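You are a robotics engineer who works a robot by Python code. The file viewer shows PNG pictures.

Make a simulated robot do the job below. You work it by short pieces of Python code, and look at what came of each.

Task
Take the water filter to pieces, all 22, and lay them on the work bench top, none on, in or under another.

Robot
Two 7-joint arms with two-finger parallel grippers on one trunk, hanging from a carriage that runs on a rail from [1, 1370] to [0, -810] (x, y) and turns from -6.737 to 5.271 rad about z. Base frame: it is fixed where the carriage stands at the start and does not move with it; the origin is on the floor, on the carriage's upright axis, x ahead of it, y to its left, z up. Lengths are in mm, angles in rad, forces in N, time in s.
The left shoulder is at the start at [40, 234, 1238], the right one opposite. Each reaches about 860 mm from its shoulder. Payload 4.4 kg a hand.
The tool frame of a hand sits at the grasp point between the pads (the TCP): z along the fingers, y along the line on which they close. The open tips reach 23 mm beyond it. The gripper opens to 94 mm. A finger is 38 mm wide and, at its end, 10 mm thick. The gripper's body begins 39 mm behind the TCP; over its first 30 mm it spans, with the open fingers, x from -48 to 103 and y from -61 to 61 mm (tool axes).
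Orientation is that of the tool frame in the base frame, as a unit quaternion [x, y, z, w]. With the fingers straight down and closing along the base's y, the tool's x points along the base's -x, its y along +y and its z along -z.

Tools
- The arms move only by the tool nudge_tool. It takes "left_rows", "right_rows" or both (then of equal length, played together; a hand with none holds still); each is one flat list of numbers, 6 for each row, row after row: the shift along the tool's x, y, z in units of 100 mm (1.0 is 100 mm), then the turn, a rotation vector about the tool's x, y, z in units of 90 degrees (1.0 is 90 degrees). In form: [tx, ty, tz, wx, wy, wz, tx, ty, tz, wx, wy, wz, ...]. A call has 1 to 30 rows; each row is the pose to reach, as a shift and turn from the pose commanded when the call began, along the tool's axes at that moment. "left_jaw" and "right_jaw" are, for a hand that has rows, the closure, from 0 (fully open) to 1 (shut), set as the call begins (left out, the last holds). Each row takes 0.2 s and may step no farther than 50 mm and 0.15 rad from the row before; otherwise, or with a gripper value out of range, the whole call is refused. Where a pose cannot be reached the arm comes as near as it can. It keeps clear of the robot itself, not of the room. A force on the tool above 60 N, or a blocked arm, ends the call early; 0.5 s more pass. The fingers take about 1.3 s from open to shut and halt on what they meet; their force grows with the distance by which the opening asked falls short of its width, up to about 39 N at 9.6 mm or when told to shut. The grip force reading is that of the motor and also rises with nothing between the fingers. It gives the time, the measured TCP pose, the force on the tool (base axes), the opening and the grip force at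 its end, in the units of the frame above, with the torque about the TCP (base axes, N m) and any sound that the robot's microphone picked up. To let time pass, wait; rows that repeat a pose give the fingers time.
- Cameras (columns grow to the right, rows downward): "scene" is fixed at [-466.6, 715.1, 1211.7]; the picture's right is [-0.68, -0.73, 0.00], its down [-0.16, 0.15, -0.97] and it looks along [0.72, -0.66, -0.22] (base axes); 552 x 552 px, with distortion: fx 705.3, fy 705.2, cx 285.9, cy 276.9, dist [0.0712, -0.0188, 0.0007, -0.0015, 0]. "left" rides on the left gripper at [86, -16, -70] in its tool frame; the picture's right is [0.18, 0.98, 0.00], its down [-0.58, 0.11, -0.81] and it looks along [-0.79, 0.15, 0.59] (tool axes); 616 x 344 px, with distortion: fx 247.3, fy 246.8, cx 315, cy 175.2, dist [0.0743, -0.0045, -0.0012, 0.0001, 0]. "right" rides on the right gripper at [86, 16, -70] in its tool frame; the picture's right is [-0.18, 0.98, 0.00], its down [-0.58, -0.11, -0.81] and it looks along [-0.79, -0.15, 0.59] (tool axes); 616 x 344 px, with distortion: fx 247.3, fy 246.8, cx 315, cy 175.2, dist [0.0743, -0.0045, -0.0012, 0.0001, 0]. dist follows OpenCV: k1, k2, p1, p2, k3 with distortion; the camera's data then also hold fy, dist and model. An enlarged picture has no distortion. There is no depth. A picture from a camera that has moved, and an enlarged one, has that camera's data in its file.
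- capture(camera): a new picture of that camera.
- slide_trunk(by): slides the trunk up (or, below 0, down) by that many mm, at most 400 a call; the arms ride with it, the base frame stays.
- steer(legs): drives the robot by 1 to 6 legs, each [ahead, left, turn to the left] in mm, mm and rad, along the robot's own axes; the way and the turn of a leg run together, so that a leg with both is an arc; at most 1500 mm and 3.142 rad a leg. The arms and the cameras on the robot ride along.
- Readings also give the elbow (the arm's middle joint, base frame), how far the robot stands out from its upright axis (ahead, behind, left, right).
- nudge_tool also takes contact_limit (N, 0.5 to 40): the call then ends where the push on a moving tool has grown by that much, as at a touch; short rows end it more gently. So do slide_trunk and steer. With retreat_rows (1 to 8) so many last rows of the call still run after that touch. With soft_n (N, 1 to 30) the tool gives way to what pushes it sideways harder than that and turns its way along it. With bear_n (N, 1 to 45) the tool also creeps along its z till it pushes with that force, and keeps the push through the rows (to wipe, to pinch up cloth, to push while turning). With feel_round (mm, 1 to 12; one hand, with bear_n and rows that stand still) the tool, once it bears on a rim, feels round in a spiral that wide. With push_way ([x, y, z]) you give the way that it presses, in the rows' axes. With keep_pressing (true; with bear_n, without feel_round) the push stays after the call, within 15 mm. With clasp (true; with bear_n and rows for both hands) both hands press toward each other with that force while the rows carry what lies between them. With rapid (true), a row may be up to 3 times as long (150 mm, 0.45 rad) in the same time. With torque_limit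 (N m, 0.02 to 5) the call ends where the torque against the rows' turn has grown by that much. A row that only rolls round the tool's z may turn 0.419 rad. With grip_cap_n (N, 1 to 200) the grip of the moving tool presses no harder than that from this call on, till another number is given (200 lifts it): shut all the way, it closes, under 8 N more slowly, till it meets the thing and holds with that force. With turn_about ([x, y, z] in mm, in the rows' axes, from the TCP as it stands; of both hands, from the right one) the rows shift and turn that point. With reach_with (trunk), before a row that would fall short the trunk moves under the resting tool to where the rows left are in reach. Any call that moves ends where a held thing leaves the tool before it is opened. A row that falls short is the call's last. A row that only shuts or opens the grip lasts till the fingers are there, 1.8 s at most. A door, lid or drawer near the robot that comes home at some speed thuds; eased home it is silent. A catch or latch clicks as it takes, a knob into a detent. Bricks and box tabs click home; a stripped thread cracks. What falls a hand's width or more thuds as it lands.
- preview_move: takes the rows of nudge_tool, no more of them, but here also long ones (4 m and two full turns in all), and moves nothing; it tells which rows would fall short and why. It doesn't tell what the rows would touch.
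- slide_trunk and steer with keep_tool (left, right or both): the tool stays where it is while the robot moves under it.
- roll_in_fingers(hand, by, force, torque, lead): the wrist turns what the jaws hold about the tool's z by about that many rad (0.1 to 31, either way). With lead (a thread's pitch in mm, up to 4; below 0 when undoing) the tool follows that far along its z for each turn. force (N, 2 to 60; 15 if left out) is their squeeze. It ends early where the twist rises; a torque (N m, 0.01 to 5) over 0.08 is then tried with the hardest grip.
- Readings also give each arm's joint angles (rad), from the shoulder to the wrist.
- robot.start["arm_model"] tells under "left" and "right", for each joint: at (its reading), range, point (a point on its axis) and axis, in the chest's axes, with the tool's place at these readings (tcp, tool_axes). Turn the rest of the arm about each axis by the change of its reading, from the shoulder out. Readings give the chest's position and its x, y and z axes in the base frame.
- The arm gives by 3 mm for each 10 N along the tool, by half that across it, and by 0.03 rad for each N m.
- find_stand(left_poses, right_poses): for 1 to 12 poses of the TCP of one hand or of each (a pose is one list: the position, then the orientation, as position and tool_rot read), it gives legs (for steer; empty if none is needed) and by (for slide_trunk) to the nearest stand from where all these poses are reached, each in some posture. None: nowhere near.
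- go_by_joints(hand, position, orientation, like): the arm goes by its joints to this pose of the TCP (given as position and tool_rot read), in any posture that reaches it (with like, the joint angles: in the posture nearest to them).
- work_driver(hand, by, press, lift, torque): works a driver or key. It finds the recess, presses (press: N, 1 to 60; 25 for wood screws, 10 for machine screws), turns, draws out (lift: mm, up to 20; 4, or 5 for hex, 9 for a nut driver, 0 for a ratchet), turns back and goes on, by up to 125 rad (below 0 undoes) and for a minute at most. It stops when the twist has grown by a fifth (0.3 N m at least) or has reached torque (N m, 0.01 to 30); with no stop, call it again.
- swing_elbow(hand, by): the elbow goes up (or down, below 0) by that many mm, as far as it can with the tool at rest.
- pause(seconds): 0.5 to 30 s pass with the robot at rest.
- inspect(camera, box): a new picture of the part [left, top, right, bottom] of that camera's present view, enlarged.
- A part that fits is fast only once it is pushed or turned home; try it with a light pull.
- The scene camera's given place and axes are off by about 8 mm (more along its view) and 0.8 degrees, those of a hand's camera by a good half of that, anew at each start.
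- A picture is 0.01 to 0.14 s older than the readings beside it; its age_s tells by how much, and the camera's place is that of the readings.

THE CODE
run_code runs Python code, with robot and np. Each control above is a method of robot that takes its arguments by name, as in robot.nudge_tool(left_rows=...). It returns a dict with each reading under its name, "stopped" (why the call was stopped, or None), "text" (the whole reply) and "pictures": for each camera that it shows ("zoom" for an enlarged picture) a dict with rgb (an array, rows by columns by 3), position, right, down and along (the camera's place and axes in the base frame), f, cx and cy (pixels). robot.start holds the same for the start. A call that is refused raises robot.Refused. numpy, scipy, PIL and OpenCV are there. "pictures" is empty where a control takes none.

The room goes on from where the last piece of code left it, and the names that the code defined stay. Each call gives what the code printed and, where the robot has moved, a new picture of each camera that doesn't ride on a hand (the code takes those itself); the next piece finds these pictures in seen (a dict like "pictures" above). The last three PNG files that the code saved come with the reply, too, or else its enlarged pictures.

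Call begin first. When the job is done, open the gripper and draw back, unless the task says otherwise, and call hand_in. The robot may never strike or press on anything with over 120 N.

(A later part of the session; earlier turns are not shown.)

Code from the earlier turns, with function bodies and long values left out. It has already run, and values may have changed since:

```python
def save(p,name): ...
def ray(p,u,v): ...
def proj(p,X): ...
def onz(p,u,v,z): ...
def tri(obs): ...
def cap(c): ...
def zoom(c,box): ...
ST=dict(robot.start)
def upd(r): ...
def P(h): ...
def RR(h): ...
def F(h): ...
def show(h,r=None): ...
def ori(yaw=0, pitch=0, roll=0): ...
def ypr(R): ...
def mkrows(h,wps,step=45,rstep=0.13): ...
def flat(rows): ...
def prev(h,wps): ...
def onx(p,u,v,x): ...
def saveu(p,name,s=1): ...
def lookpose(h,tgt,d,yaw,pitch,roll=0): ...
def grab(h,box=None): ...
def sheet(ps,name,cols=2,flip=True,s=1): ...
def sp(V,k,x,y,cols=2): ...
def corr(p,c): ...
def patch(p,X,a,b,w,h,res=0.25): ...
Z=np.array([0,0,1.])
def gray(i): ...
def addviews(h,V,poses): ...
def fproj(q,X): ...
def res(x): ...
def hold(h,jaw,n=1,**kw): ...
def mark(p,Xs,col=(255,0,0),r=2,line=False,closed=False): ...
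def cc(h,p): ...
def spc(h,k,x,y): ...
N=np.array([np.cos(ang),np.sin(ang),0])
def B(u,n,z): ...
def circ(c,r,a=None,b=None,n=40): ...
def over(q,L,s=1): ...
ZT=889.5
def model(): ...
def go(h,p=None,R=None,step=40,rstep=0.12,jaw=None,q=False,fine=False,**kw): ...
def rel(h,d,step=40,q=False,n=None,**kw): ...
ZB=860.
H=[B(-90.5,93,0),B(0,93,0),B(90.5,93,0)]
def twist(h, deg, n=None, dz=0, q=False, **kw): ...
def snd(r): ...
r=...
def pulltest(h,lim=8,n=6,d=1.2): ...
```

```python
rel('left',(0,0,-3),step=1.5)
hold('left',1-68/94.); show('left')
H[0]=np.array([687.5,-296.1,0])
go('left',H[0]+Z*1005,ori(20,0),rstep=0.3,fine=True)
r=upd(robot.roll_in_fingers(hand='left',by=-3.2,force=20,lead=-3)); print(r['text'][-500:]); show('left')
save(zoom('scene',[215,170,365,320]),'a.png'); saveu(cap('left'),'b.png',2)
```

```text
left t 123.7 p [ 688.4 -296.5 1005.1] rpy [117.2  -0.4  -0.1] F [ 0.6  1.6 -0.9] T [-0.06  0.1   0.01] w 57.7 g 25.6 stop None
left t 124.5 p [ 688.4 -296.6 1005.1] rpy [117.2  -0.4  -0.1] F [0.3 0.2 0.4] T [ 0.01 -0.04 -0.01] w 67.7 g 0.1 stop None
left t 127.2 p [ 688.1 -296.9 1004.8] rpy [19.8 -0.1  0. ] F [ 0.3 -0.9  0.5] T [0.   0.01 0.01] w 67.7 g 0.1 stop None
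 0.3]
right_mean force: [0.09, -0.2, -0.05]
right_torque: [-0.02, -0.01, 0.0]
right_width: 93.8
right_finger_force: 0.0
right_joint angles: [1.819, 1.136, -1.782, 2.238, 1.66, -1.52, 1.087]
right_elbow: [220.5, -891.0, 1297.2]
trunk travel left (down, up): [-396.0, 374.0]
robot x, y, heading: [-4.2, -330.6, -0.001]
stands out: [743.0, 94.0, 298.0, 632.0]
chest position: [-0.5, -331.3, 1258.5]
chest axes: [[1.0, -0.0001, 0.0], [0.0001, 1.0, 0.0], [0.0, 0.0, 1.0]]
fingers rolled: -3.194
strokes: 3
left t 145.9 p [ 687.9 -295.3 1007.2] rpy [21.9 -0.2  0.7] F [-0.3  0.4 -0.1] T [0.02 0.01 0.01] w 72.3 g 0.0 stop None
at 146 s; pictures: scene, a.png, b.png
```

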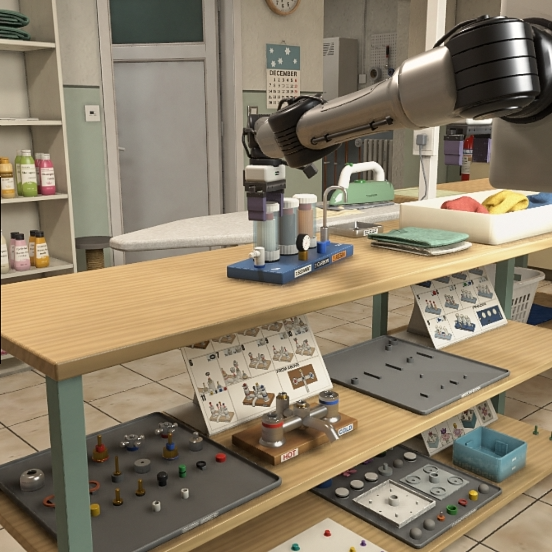

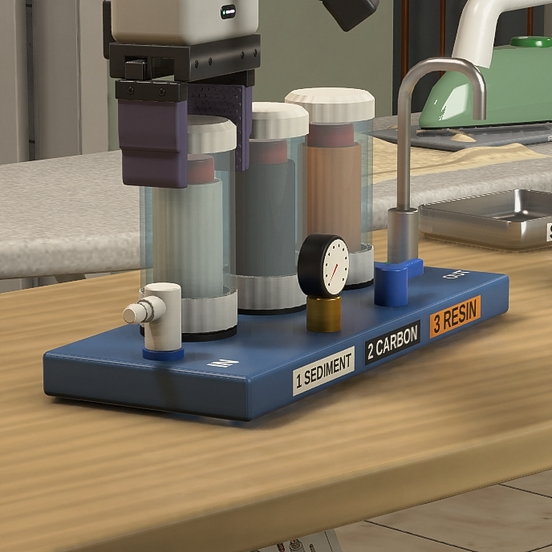

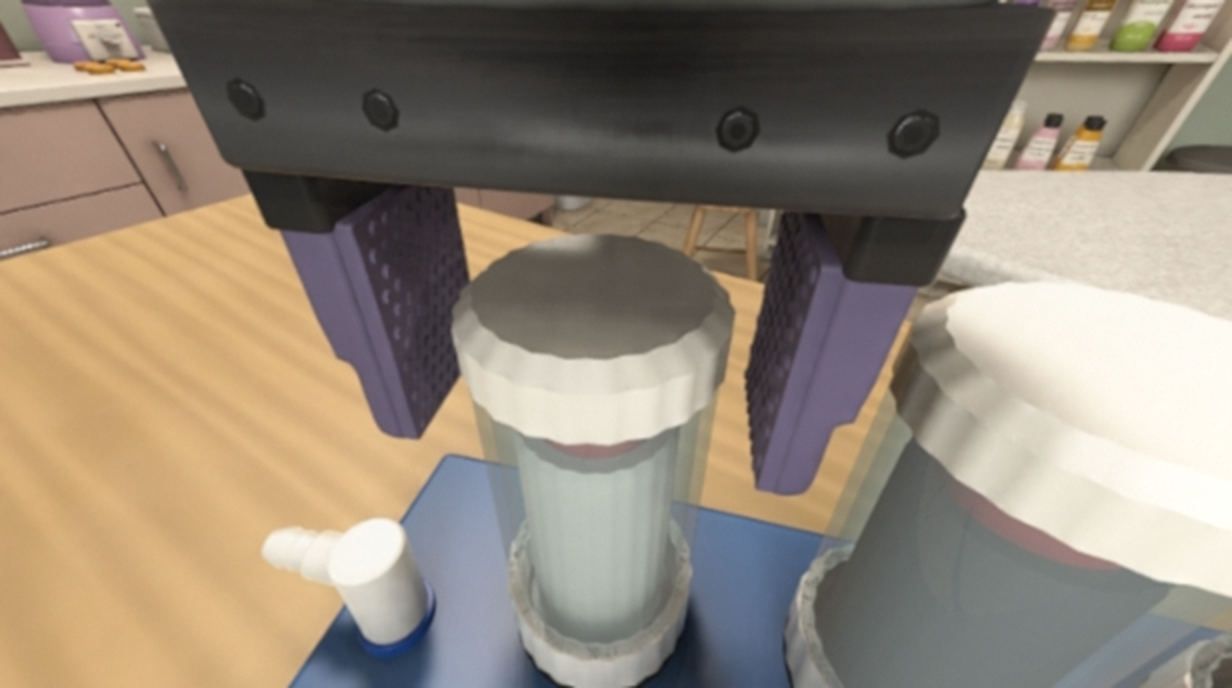

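```python
def tail(r):
    t=r['text']; i=t.find('chest axes'); print(t[t.find('\n',i)+1:] if '\n' in t[i:] else '(nothing more)')
r=upd(robot.roll_in_fingers(hand='left',by=-6.3,force=20,lead=-3)); tail(r); show('left')
save(zoom('scene',[215,170,365,320]),'a.png'); saveu(cap('left'),'b.png',2)
```

```text
fingers rolled: -6.301
strokes: 4
left t 177.4 p [ 686.2 -296.1 1008.4] rpy [22.7 -0.6  0.9] F [ 0.1 -0.1 -0.7] T [0.03 0.   0.  ] w 72.3 g 0.0 stop None
at 177 s; pictures: scene, a.png, b.png
```

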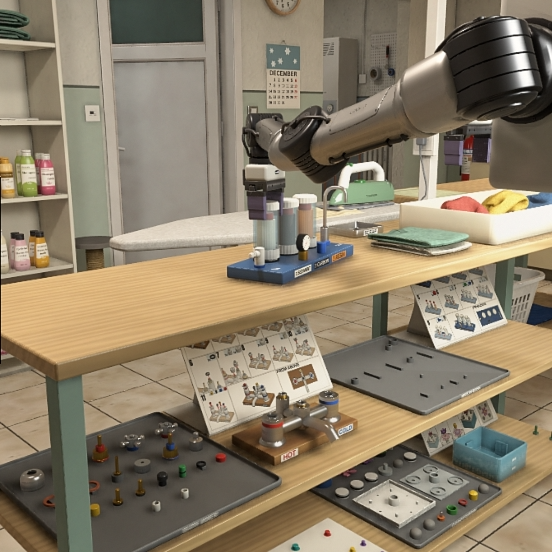

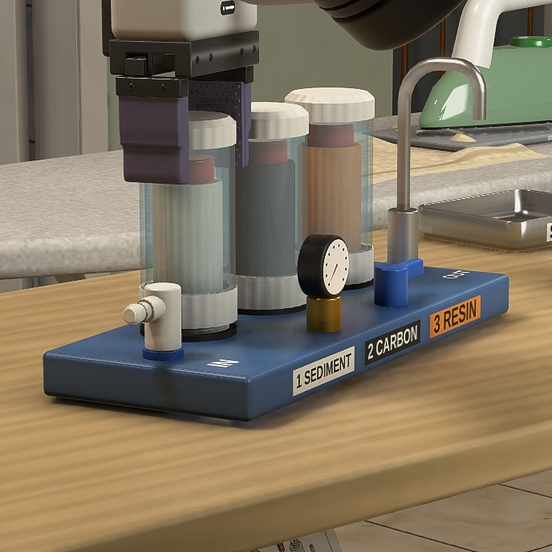

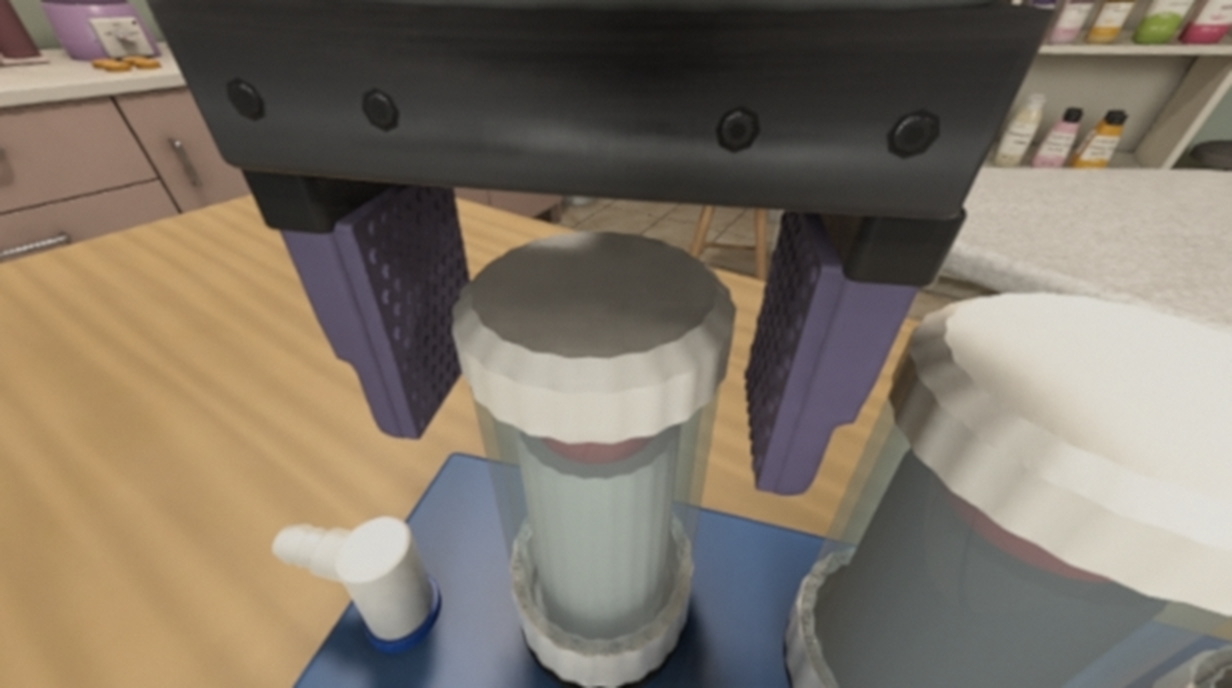

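```python
print(ST['left_elbow'],ST['left_joint angles'],ST['chest position'])
r=upd(robot.swing_elbow(hand='left',by=100)); tail(r); show('left'); print(ST['left_elbow'],ST['left_joint angles'])
go('left',H[0]+Z*1009,ori(20,0),fine=True)
r=upd(robot.roll_in_fingers(hand='left',by=-6.3,force=20,lead=-3)); tail(r); show('left'); print(ST['left_elbow'])
save(zoom('scene',[215,170,365,320]),'a.png'); saveu(cap('left'),'b.png',2)
```

```text
[396.4, -154.4, 1153.3] [1.229, -0.093, -0.805, 0.62, 0.723, -1.71, 0.915] [-0.5, -331.3, 1258.5]
(nothing more)
left t 179.7 p [ 688.1 -296.  1010.7] rpy [22.7 -0.6  0.9] F [-0.2  1.   0.2] T [ 0.01  0.01 -0.06] w 72.3 g 0.3 stop None
[408.8, -142.7, 1249.0] [1.58, -0.052, -2.103, 0.609, 2.028, -1.302, 0.99]
left t 181.2 p [ 686.4 -295.2 1011.3] rpy [19.7 -0.2  0. ] F [ 0.6 -0.2  0.2] T [-0.01 -0.01 -0.02] w 72.3 g 0.0 stop None
fingers rolled: -6.301
strokes: 4
left t 213.2 p [ 686.3 -295.7 1013.1] rpy [20.7 -0.1 -0.7] F [ 1.   0.4 -0.3] T [-0.01 -0.01  0.02] w 72.1 g 0.2 stop None
[408.8, -123.3, 1195.0]
at 213 s; pictures: scene, a.png, b.png
```

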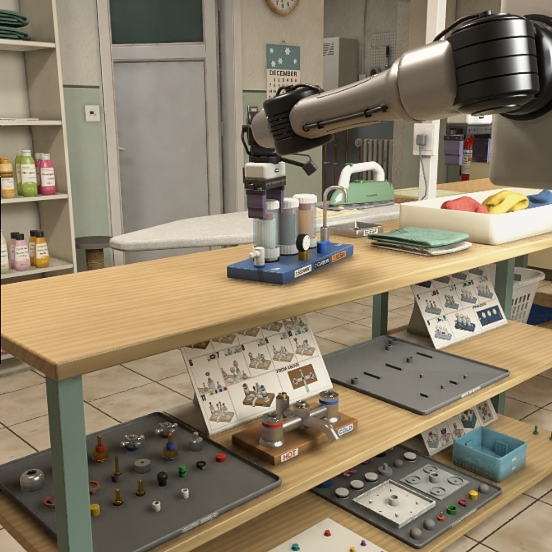

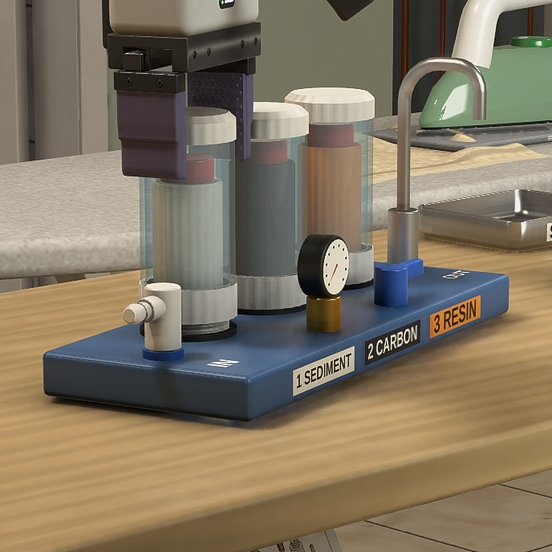

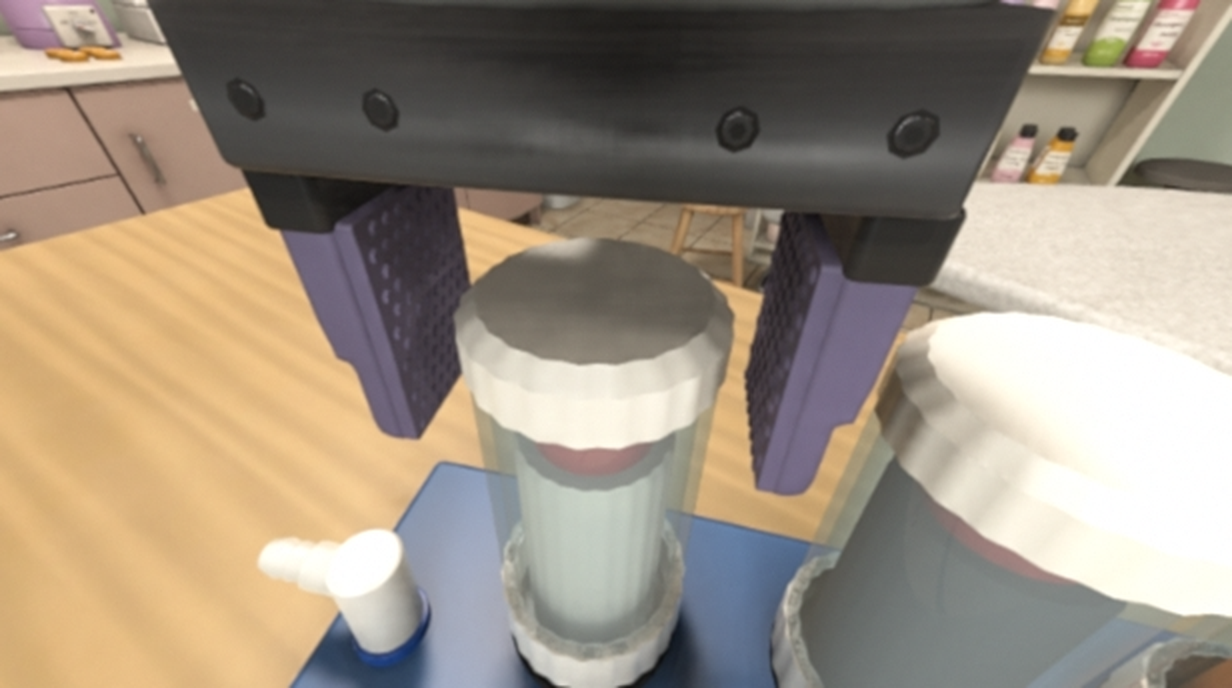

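```python
r=upd(robot.roll_in_fingers(hand='left',by=-6.3,force=20,lead=-3)); tail(r); show('left'); print(ST['left_elbow'])
save(zoom('scene',[215,170,365,320]),'a.png'); saveu(cap('left'),'b.png',2)
```

```text
fingers rolled: -4.887
strokes: 3
stopped: it has come off its thread and is still held
left t 231.4 p [ 686.3 -295.3 1019.7] rpy [121.1  -0.7  -0.1] F [ 0.6  0.1 -1.6] T [-0.01 -0.02  0.04] w 57.0 g 17.4 stop it has come off its thread and is still held
[397.3, -138.2, 1156.0]
at 231 s; pictures: scene, a.png, b.png
```

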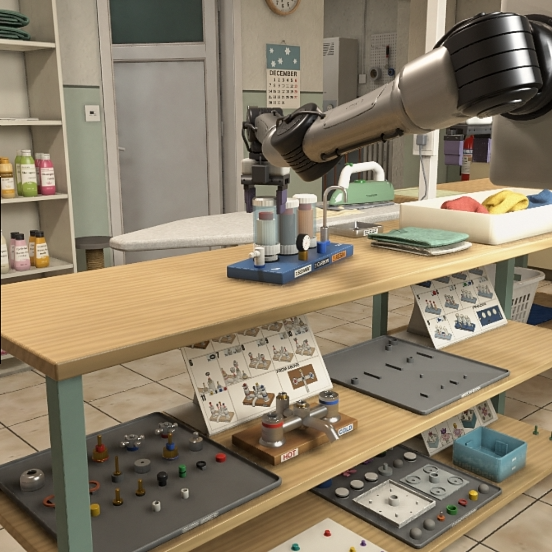

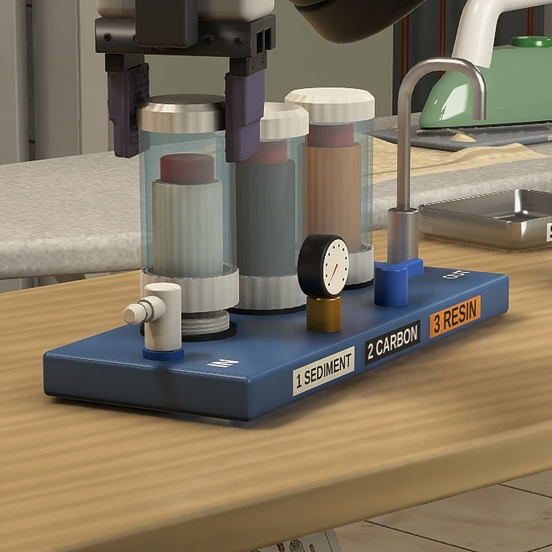

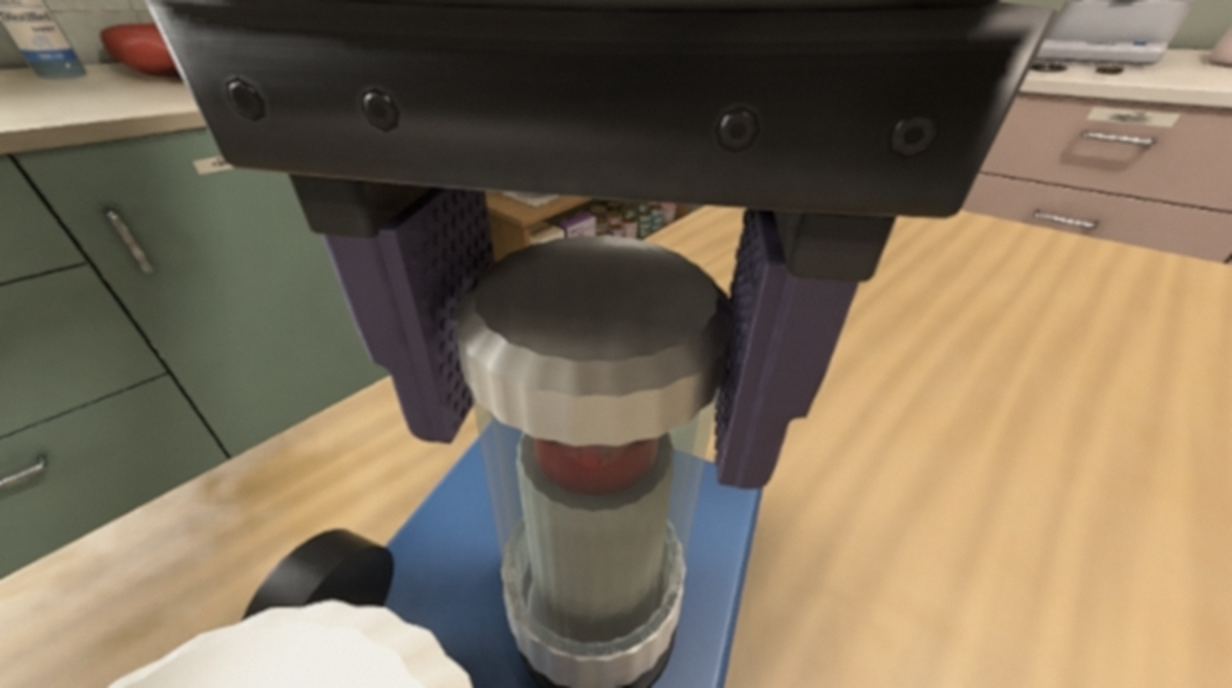

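```python
hold('left',1,grip_cap_n=30)
r=go('left',H[0]+Z*1150,ori(121,0),step=10,contact_limit=5); snd(r)
save(zoom('scene',[200,140,380,320]),'a.png'); saveu(cap('left'),'b.png',2); print(ST['left_elbow'])
```

```text
left t 237.8 p [ 685.4 -295.3 1151.1] rpy [121.1  -0.3  -0. ] F [ 0.3  0.7 -1.4] T [0.   0.04 0.02] w 56.8 g 30.6 stop None
[410.1, -139.7, 1219.3]
at 238 s; pictures: scene, a.png, b.png
```

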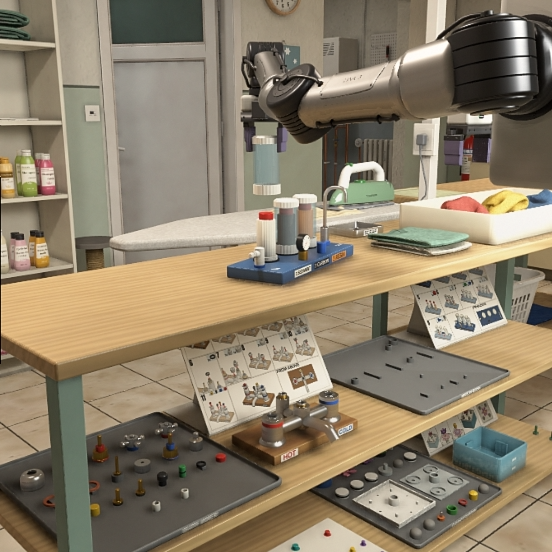

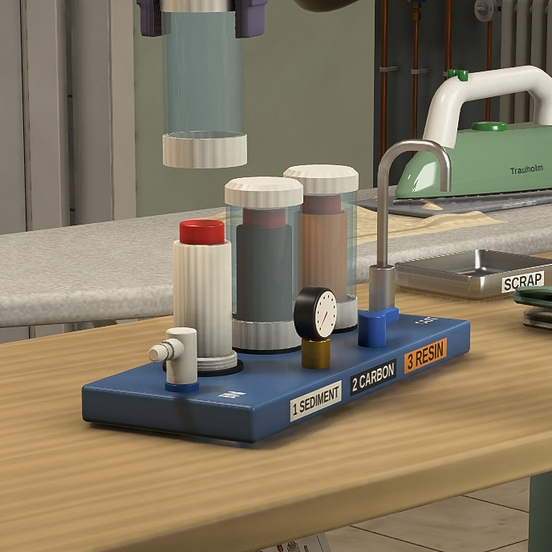

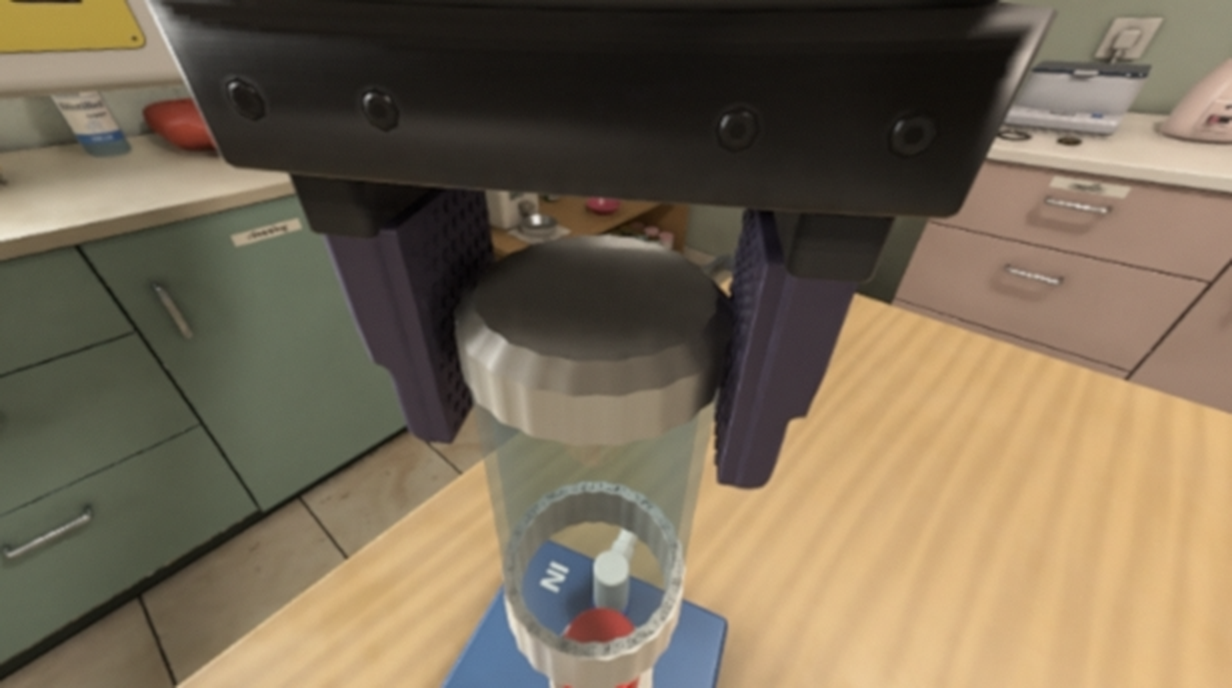

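```python
def steer_to(y,hd=None):
    # absolute chest y and heading (deg)
    c=np.array(ST['chest position']); ax=np.array(ST['chest axes'][0]); h0=np.arctan2(ax[1],ax[0])
    if abs(y-c[1])>5:
        d=y-c[1]; r=upd(robot.steer(legs=[[float(d*np.sin(h0)),float(d*np.cos(h0)),0]]))
        if r['stopped']: print('STEER',r['stopped'])
    if hd is not None and abs(np.radians(hd)-h0)>0.02:
        r=upd(robot.steer(legs=[[0,0,float(np.radians(hd)-h0)]]))
        if r['stopped']: print('STEER',r['stopped'])
    print('chest',ST['chest position'],ST['robot x, y, heading'],'L',P('left'),'R',P('right'))
def jaw_for(w): return float(np.clip(1-w/94.,0,1))
def setdown(h,xy,zt,R,open_w,up=None,lim=2.5,margin=8):
    # zt: expected TCP height at touch
    p=P(h); go(h,(xy[0],xy[1],p[2]),R,step=35,q=True)
    go(h,(xy[0],xy[1],zt+margin+25),R,step=30,q=True,fine=True)
    r=go(h,(xy[0],xy[1],zt+margin),R,step=8,q=True,contact_limit=4)
    if not r['stopped']: r=rel(h,(0,0,-margin-7),step=1,contact_limit=lim,q=True)
    print('expected',zt); show(h); snd(r)
    if not r['stopped']: print('NO TOUCH'); return False
    r=hold(h,jaw_for(open_w)); snd(r); r=upd(robot.pause(seconds=0.5)); snd(r)
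    if up: r=rel(h,(0,0,up),step=15,q=True); snd(r)
    return True
go('left',(620,-120,1180),ori(10,0),rstep=0.14)
upd(robot.slide_trunk(by=-90)); steer_to(-30)
setdown('left',(715,215),ZB+112,ori(0,0),78,up=70)
saveu(cap('left'),'b.png',2)
```

```text
left t 241.1 p [ 621.5 -121.5 1179.6] rpy [10.2  0.2  0.2] F [ 0.2 -0.3 -1.1] T [ 0.01 -0.02  0.02] w 57.0 g 30.7 stop None
chest [0.8, -27.4, 1174.7] [-1.8, -28.8, -0.005] L [ 622.9  180.8 1088.2] R [ 399.6 -317.3 1030.9]
expected 972.0
left t 253.3 p [713.8 213.8 971.3] rpy [-0.1 -0.2 -0.2] F [0.2 0.7 0.1] T [ 0.    0.03 -0.02] w 57.0 g 31.2 stop stopped in row 12 (left hand): the force on the tool changed by as much as was asked; the commanded pose now lies on the row's line, as far along as the tool got
at 256 s; pictures: scene, b.png
```

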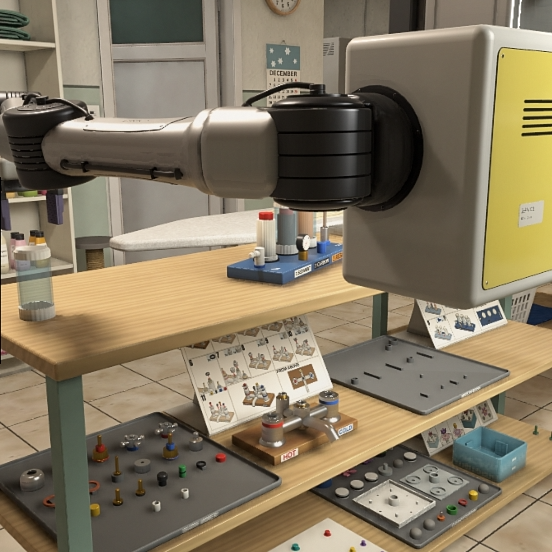

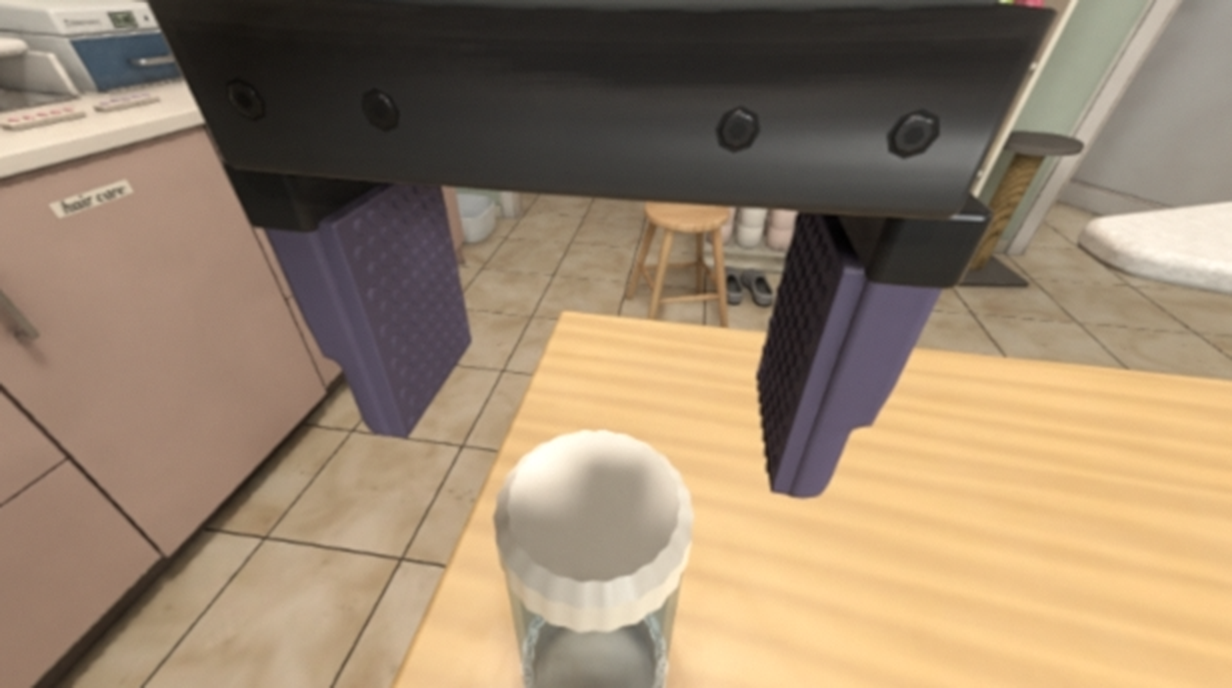

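```python
go('left',(560,150,1110),ori(0,0),q=True)
steer_to(-540,-15)
H[1]=B(0.5,92.5,0); H[2]=B(90.5,92.5,0)
go('left',H[1]+Z*1075-N*50,ori(17.3,0),jaw=jaw_for(76),fine=True)
def m2(us):
    return [c for u in us for c in (circ(u+Z*1013,29.5),circ(u+Z*999.5,29.5),circ(u+Z*893,29.5))]
z1=cc('left',zoom('left',[170,10,470,180]))
go('left',H[1]+Z*1065,ori(-72.7,0),fine=True)
z2=cc('left',zoom('left',[170,10,470,180]))
sheet([over(z,m2(H[1:]),2) for z in (z1,z2)],'a.png',cols=1); print(ST['left_joint angles'],ST['left_elbow'])
```

```text
chest [-0.7, -545.8, 1170.4] [1.8, -546.1, -0.275] L [ 586.2 -524.4 1110.8] R [ 306.2 -932.3 1031.1]
left t 263.9 p [ 667.2 -396.6 1075.1] rpy [17.  -0.1 -0.2] F [0.  0.7 0.3] T [ 0.    0.   -0.01] w 75.9 g 0.0 stop None
left t 268.2 p [ 716.1 -382.2 1065.3] rpy [-72.4   0.3   0. ] F [-0.6 -0.1 -0.4] T [0.03 0.01 0.03] w 75.9 g 0.0 stop None
[1.566, 0.733, -1.391, 1.173, 1.501, -1.728, -0.555] [450.9, -195.6, 1177.2]
at 268 s; pictures: scene, a.png
```

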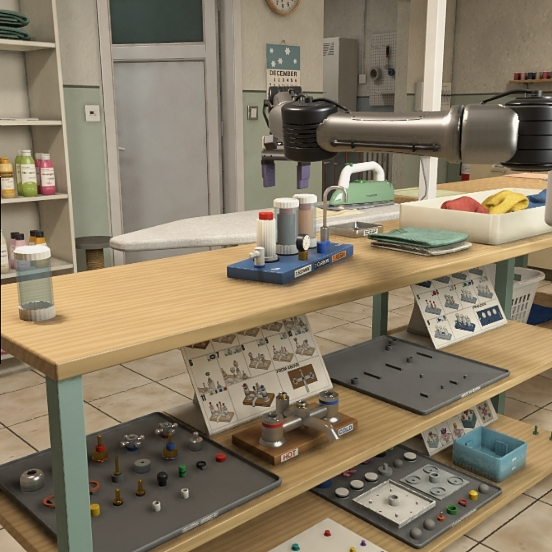

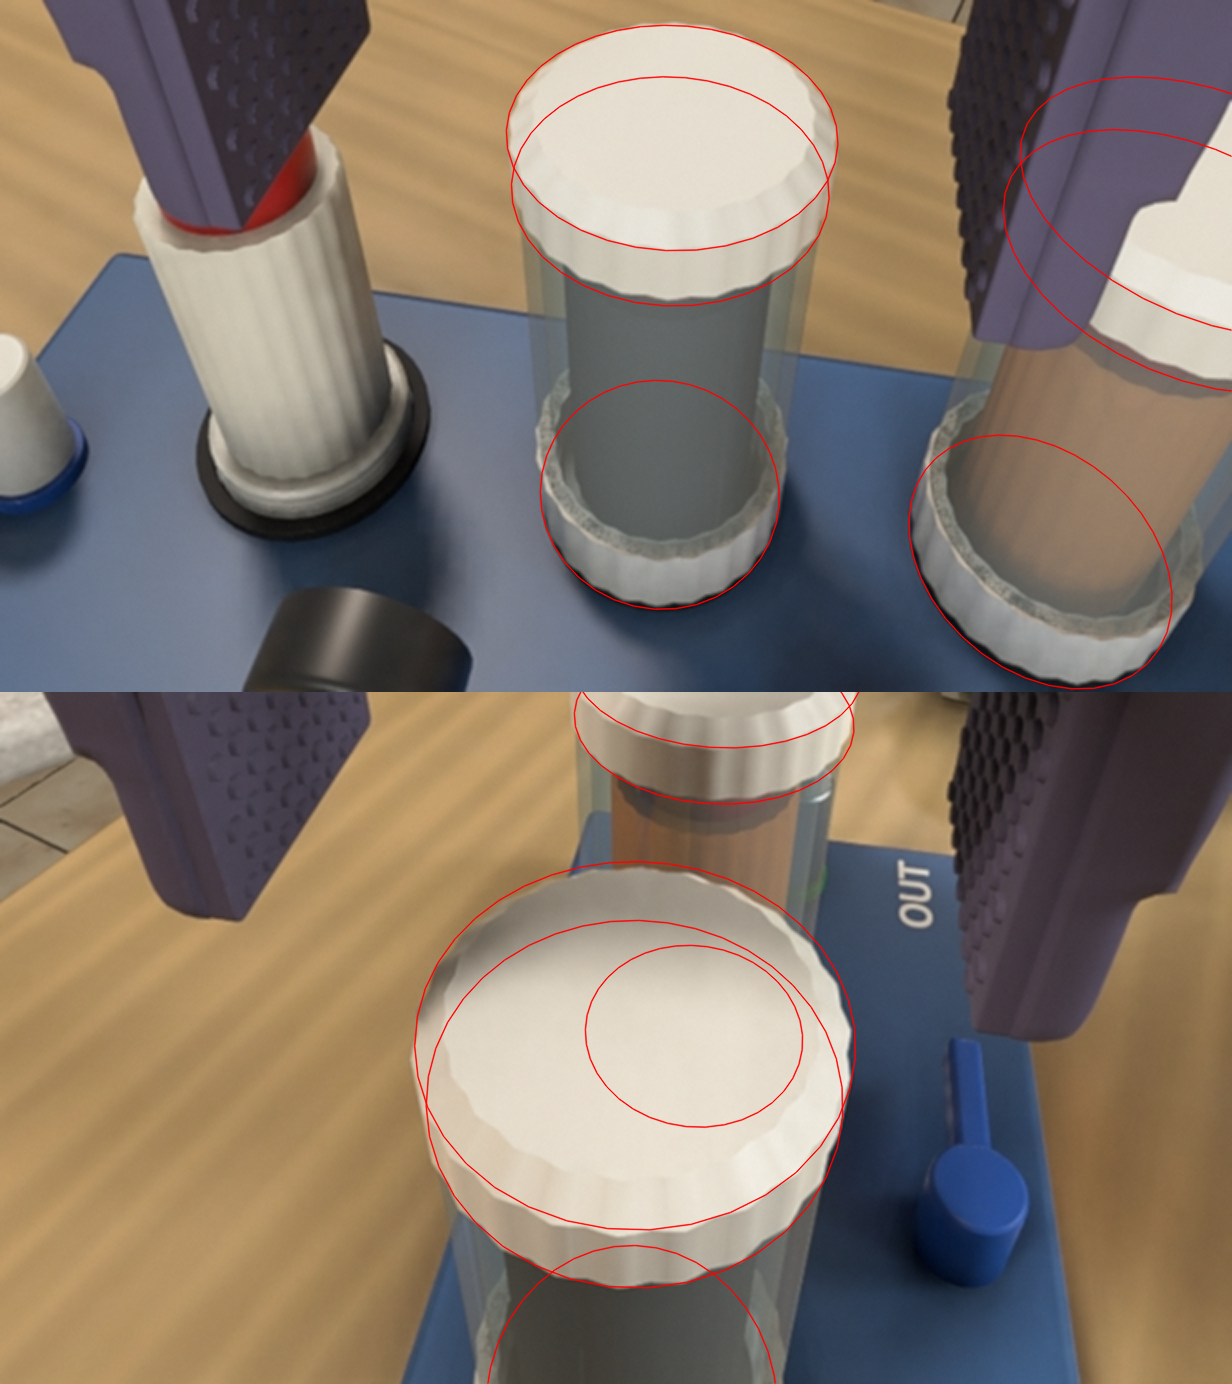

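```python
def loosen(h,xy,z,yaw,deg=48,cap=30,ow=68):
    r=go(h,xy+Z*z,ori(yaw,0),step=10,contact_limit=4,fine=True)
    if r['stopped']: return False
    hold(h,1,grip_cap_n=cap); upd(robot.pause(seconds=0.5)); show(h)
    for i in range(int(deg/8)):
        r=twist(h,8,n=4,torque_limit=0.8,dz=0.07); snd(r)
        if r['stopped'] or abs(ST[h+'_torque'][2])>1.0: return False
    return True
ok=loosen('left',H[1],1005,-72.7); print(ok)
save(zoom('scene',[215,170,365,320]),'a.png')
```

```text
left t 272.9 p [ 715.3 -381.7 1005.4] rpy [-72.6   0.1   0.4] F [ 0.5 -0.2 -0.2] T [ 0.   -0.02  0.01] w 75.9 g 0.1 stop None
left t 274.8 p [ 715.6 -381.5 1005.4] rpy [-72.6   0.1   0.4] F [-0.4  0.3  0.2] T [-0.03  0.04  0.03] w 57.8 g 26.7 stop None
left t 276.5 p [ 715.7 -381.4 1005.4] rpy [-65.3   0.    0.6] F [-0.2  0.1  0.1] T [ 0.02  0.01 -0.37] w 57.8 g 27.6 stop None
left t 277.5 p [ 715.  -383.  1004.2] rpy [-57.1   0.1   0.5] F [-0.5  0.3 -0.1] T [ 0.22 -0.2  -0.16] w 57.8 g 26.4 stop None
left t 278.6 p [ 715.1 -382.9 1004.3] rpy [-48.9   0.1   0.4] F [ 1.7 -1.2 -0.3] T [ 0.26 -0.2  -0.08] w 57.8 g 26.7 stop None
left t 279.9 p [ 715.2 -382.8 1004.3] rpy [-40.7   0.1   0.4] F [ 1.7 -1.8 -0.5] T [ 0.23 -0.17 -0.07] w 57.8 g 26.8 stop None
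left t 281.0 p [ 715.2 -382.7 1004.4] rpy [-33.    0.2   0.5] F [ 1.5 -2.6 -0.6] T [ 0.23 -0.16 -0.07] w 57.8 g 26.9 stop None
left t 282.1 p [ 715.3 -382.6 1004.4] rpy [-24.6   0.2   0.5] F [0.7 1.3 0.3] T [ 0.19 -0.19 -0.04] w 57.8 g 26.7 stop None
True
at 282 s; pictures: scene, a.png
```

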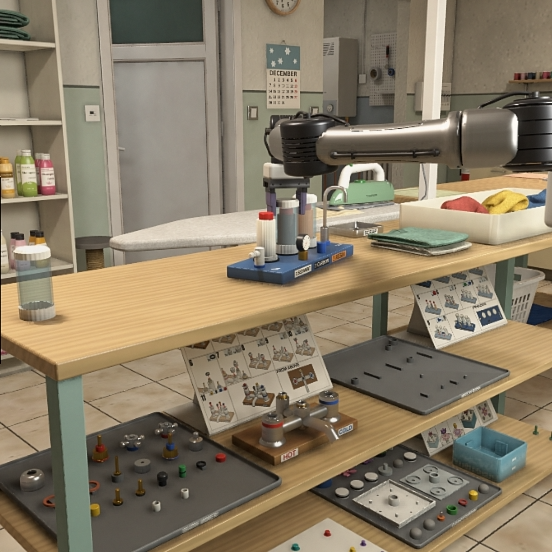

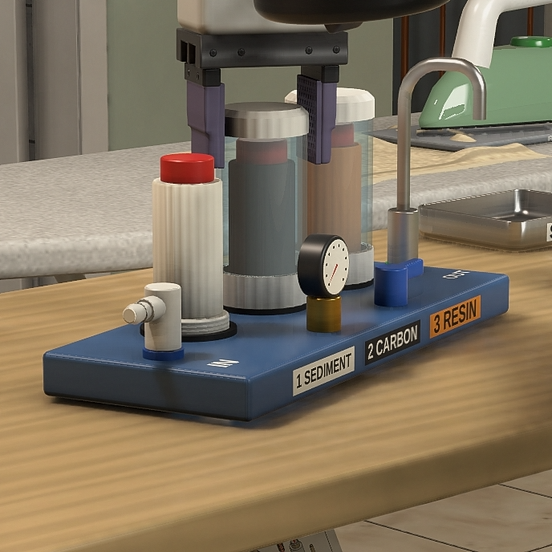

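```python
def unscrew(h,xy,yaw,calls=5,by=-6.3,force=20,lead=-3,minel=1130):
    for i in range(calls):
        r=upd(robot.roll_in_fingers(hand=h,by=by,force=force,lead=lead)); tail(r); show(h); print('elbow',ST[h+'_elbow'])
        if r['stopped']: return r['stopped']
        if ST[h+'_elbow'][2]<minel: upd(robot.swing_elbow(hand=h,by=70))
        go(h,xy+Z*P(h)[2],ori(yaw,0),q=True,fine=True)
hold('left',jaw_for(68))
H[1]=np.array([715.3,-382.2,0])
go('left',H[1]+Z*1005,ori(-72.7,0),rstep=0.3,fine=True)
print(unscrew('left',H[1],-72.7))
save(zoom('scene',[215,170,365,320]),'a.png'); saveu(cap('left'),'b.png',2)
```

```text
left t 285.1 p [ 714.4 -382.7 1004.9] rpy [-73.1   0.1   0.2] F [-0.2 -0.1 -0.1] T [-0.01 -0.03  0.  ] w 67.4 g 0.0 stop None
fingers rolled: -6.283
strokes: 3
left t 307.9 p [ 714.1 -382.5 1007.5] rpy [107.2  -0.2   0.4] F [ 0.  -0.2  0.7] T [ 0.    0.04 -0.01] w 72.7 g 0.0 stop None
elbow [447.2, -214.7, 1084.7]
fingers rolled: -6.283
strokes: 3
left t 339.6 p [ 714.9 -381.6 1010.2] rpy [107.6  -0.2   0.3] F [-0.7 -0.1  0.2] T [0.03 0.02 0.04] w 72.6 g 0.0 stop None
elbow [447.5, -214.3, 1087.2]
fingers rolled: -5.934
strokes: 3
stopped: it has come off its thread and is still held
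left t 372.7 p [ 714.9 -380.7 1016.6] rpy [121.8  -0.5  -0.3] F [ 0.   0.7 -1. ] T [0.01 0.   0.01] w 56.9 g 19.2 stop it has come off its thread and is still held
elbow [442.6, -243.2, 1053.7]
it has come off its thread and is still held
at 373 s; pictures: scene, a.png, b.png
```

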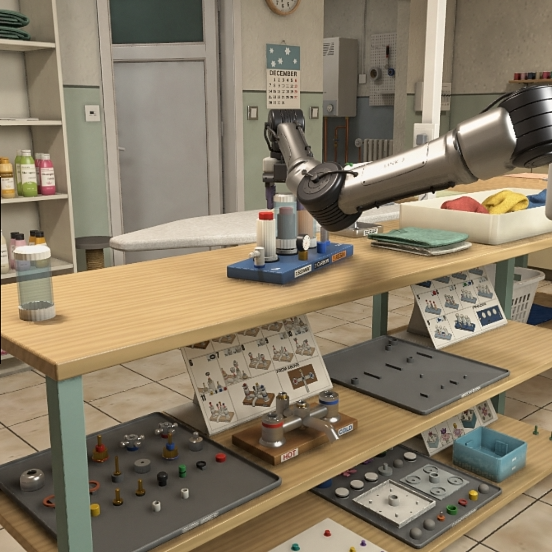

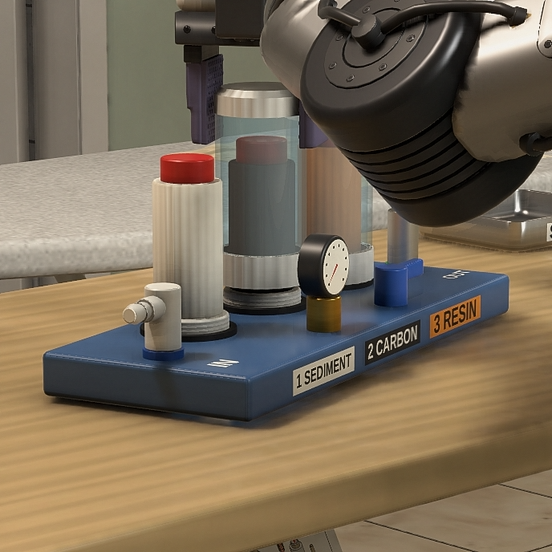

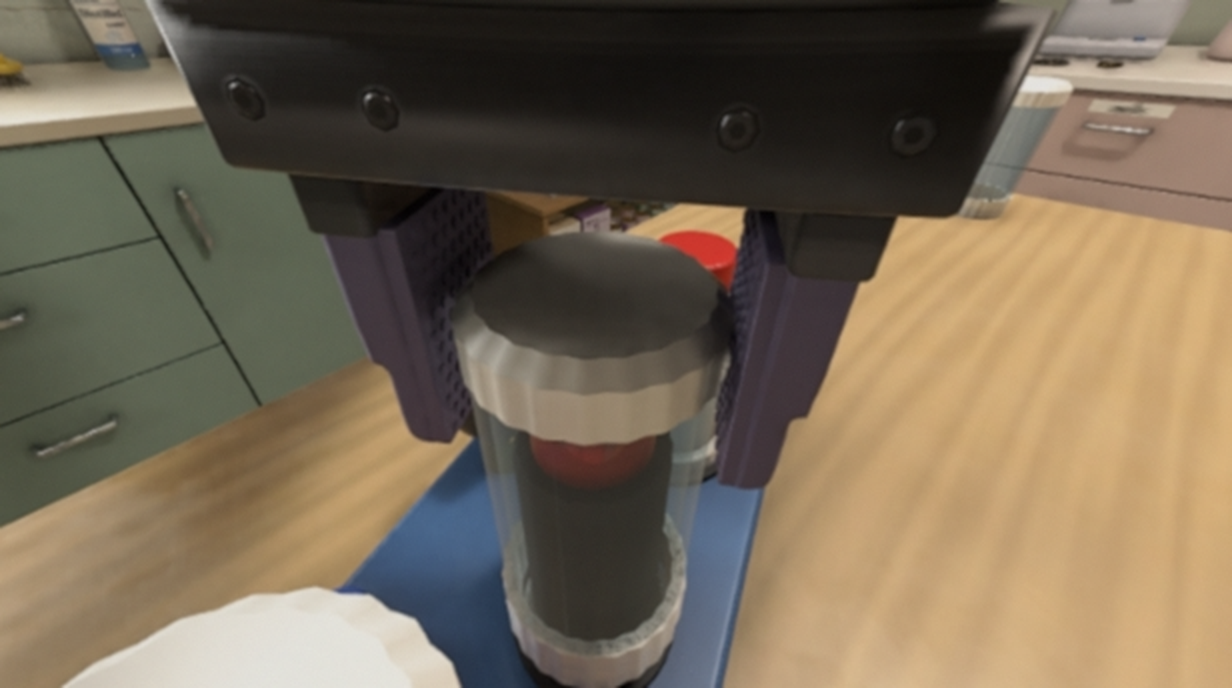

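```python
hold('left',1,grip_cap_n=30)
r=go('left',H[1]+Z*1160,ori(121,0),step=10,contact_limit=5); snd(r)
if not r['stopped']:
    upd(robot.swing_elbow(hand='left',by=80)); print(ST['left_elbow'])
    save(zoom('scene',[200,140,380,320]),'a.png')
    go('left',(600,-330,1160),ori(0,0),rstep=0.14); print(ST['left_elbow'])
    steer_to(-60,0)
    setdown('left',(625,215),ZB+112,ori(0,0),78,up=70)
    saveu(cap('left'),'b.png',2)
```

```text
left t 379.6 p [ 714.5 -381.6 1160.2] rpy [121.3  -0.   -0.2] F [-0.1 -0.1 -0.7] T [0.04 0.01 0.02] w 57.2 g 30.3 stop None
[444.6, -202.0, 1264.9]
left t 384.9 p [ 599.7 -331.  1159.2] rpy [-0.3 -0.1  0.1] F [ 0.3  0.3 -1.3] T [ 0.   -0.02 -0.01] w 57.2 g 30.9 stop None
[388.1, -97.3, 1244.5]
chest [-0.2, -59.8, 1187.2] [2.1, -60.7, 0.006] L [ 518.3  314.1 1159.1] R [ 400.9 -346.9 1032. ]
expected 972.0
left t 398.9 p [627.3 215.  970.8] rpy [-0.1  0.  -0.2] F [ 0.3  0.2 -0.1] T [-0.04 -0.02 -0.01] w 57.2 g 31.1 stop stopped in row 12 (left hand): the force on the tool changed by as much as was asked; the commanded pose now lies on the row's line, as far along as the tool got
at 402 s; pictures: scene, a.png, b.png
```

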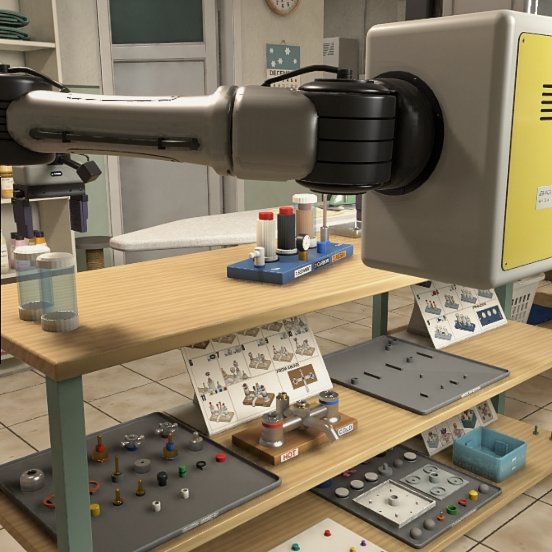

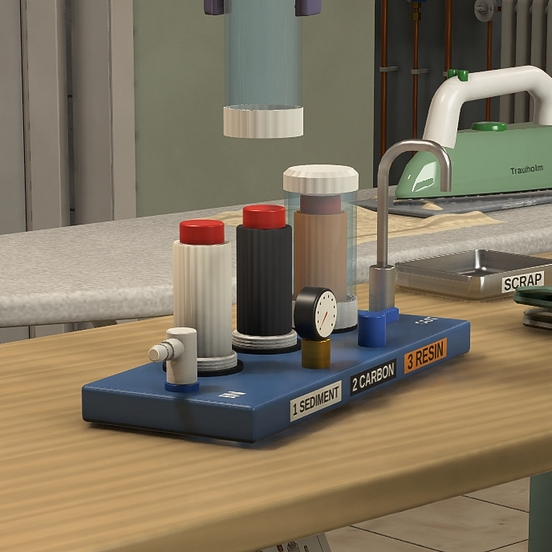

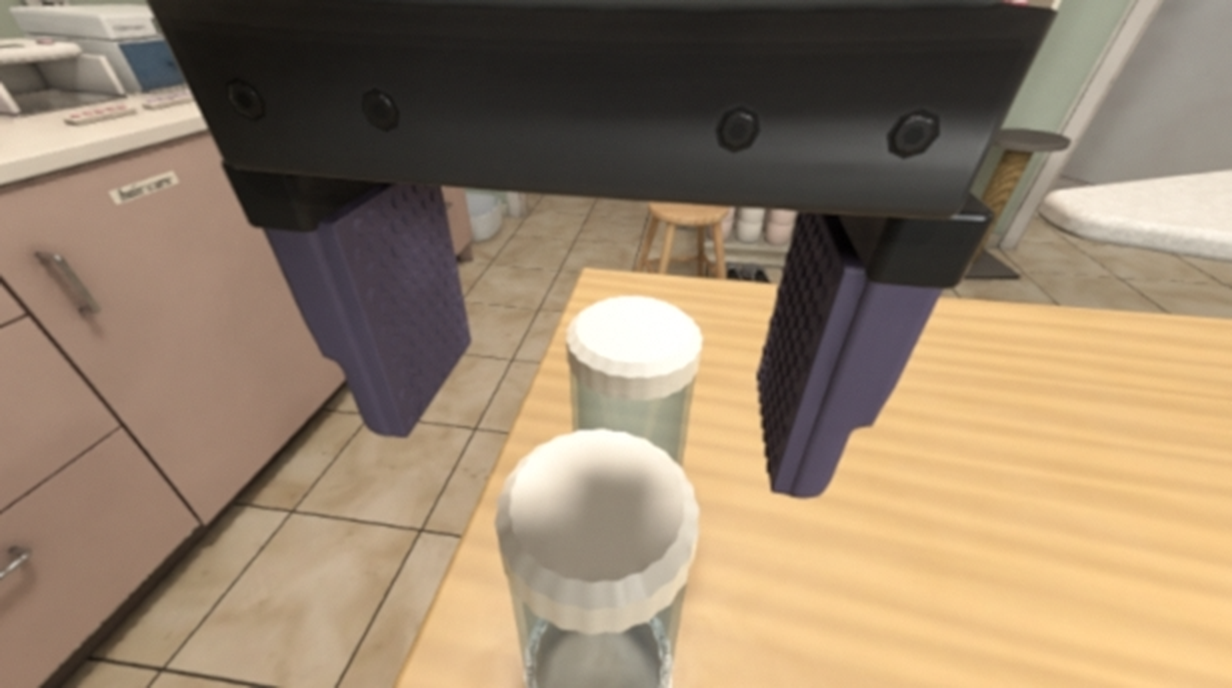

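```python
go('left',(500,200,1130),ori(0,0),q=True); go('left',(380,170,1150),ori(0,0),q=True)
go('right',(400,-340,1150),ori(0,0),q=True)
steer_to(-600,30)
SPT=B(155,70,0)
vs=[]
for v in [(260,30,10),(250,75,10)]:
    p,R=lookpose('right',B(155,50,960),*v); print(p)
    go('right',p,R,fine=True); vs.append(cc('right',zoom('right',[150,45,470,235])))
def spoutm(n0=70,top=1022,r=25,zo=1008):
    t=np.linspace(0,np.pi,20)
    c=[B(155,n0,931)]+[B(155,n0-r+r*np.cos(a),top+r*np.sin(a)) for a in t]+[B(155,n0-2*r,zo)]
    return [np.array(c),circ(B(155,n0,931),11),circ(B(155,n0,895),12),circ(B(155,n0,ZT),12)]
sheet([over(z,spoutm(),2) for z in vs],'a.png',cols=1); print(ST['right_joint angles'],ST['right_elbow'])
save(over(cc('scene',zoom('scene',[290,175,370,255])),spoutm(),1.5),'b.png')
```

```text
chest [0.2, -602.3, 1188.3] [-0.3, -600.6, 0.526] L [ 215.3 -215.3 1151.2] R [ 483.4 -648.8 1149.1]
[ 615.77 -581.64 1059.83]
right t 412.8 p [ 616.3 -581.9 1059.8] rpy [29.7  9.9 -0.1] F [-0.1  0.   0.2] T [-0.03  0.01  0.03] w 93.8 g 0.0 stop None
[ 677.58 -636.38 1053.91]
right t 416.1 p [ 676.7 -637.6 1054.1] rpy [74.5  9.8  0.5] F [ 0.2 -0.2 -0.4] T [ 0.02  0.03 -0.01] w 93.8 g 0.0 stop None
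[1.679, 1.03, -1.655, 1.604, 1.669, -1.414, -0.208] [496.4, -937.7, 1210.9]
at 416 s; pictures: scene, a.png, b.png
```

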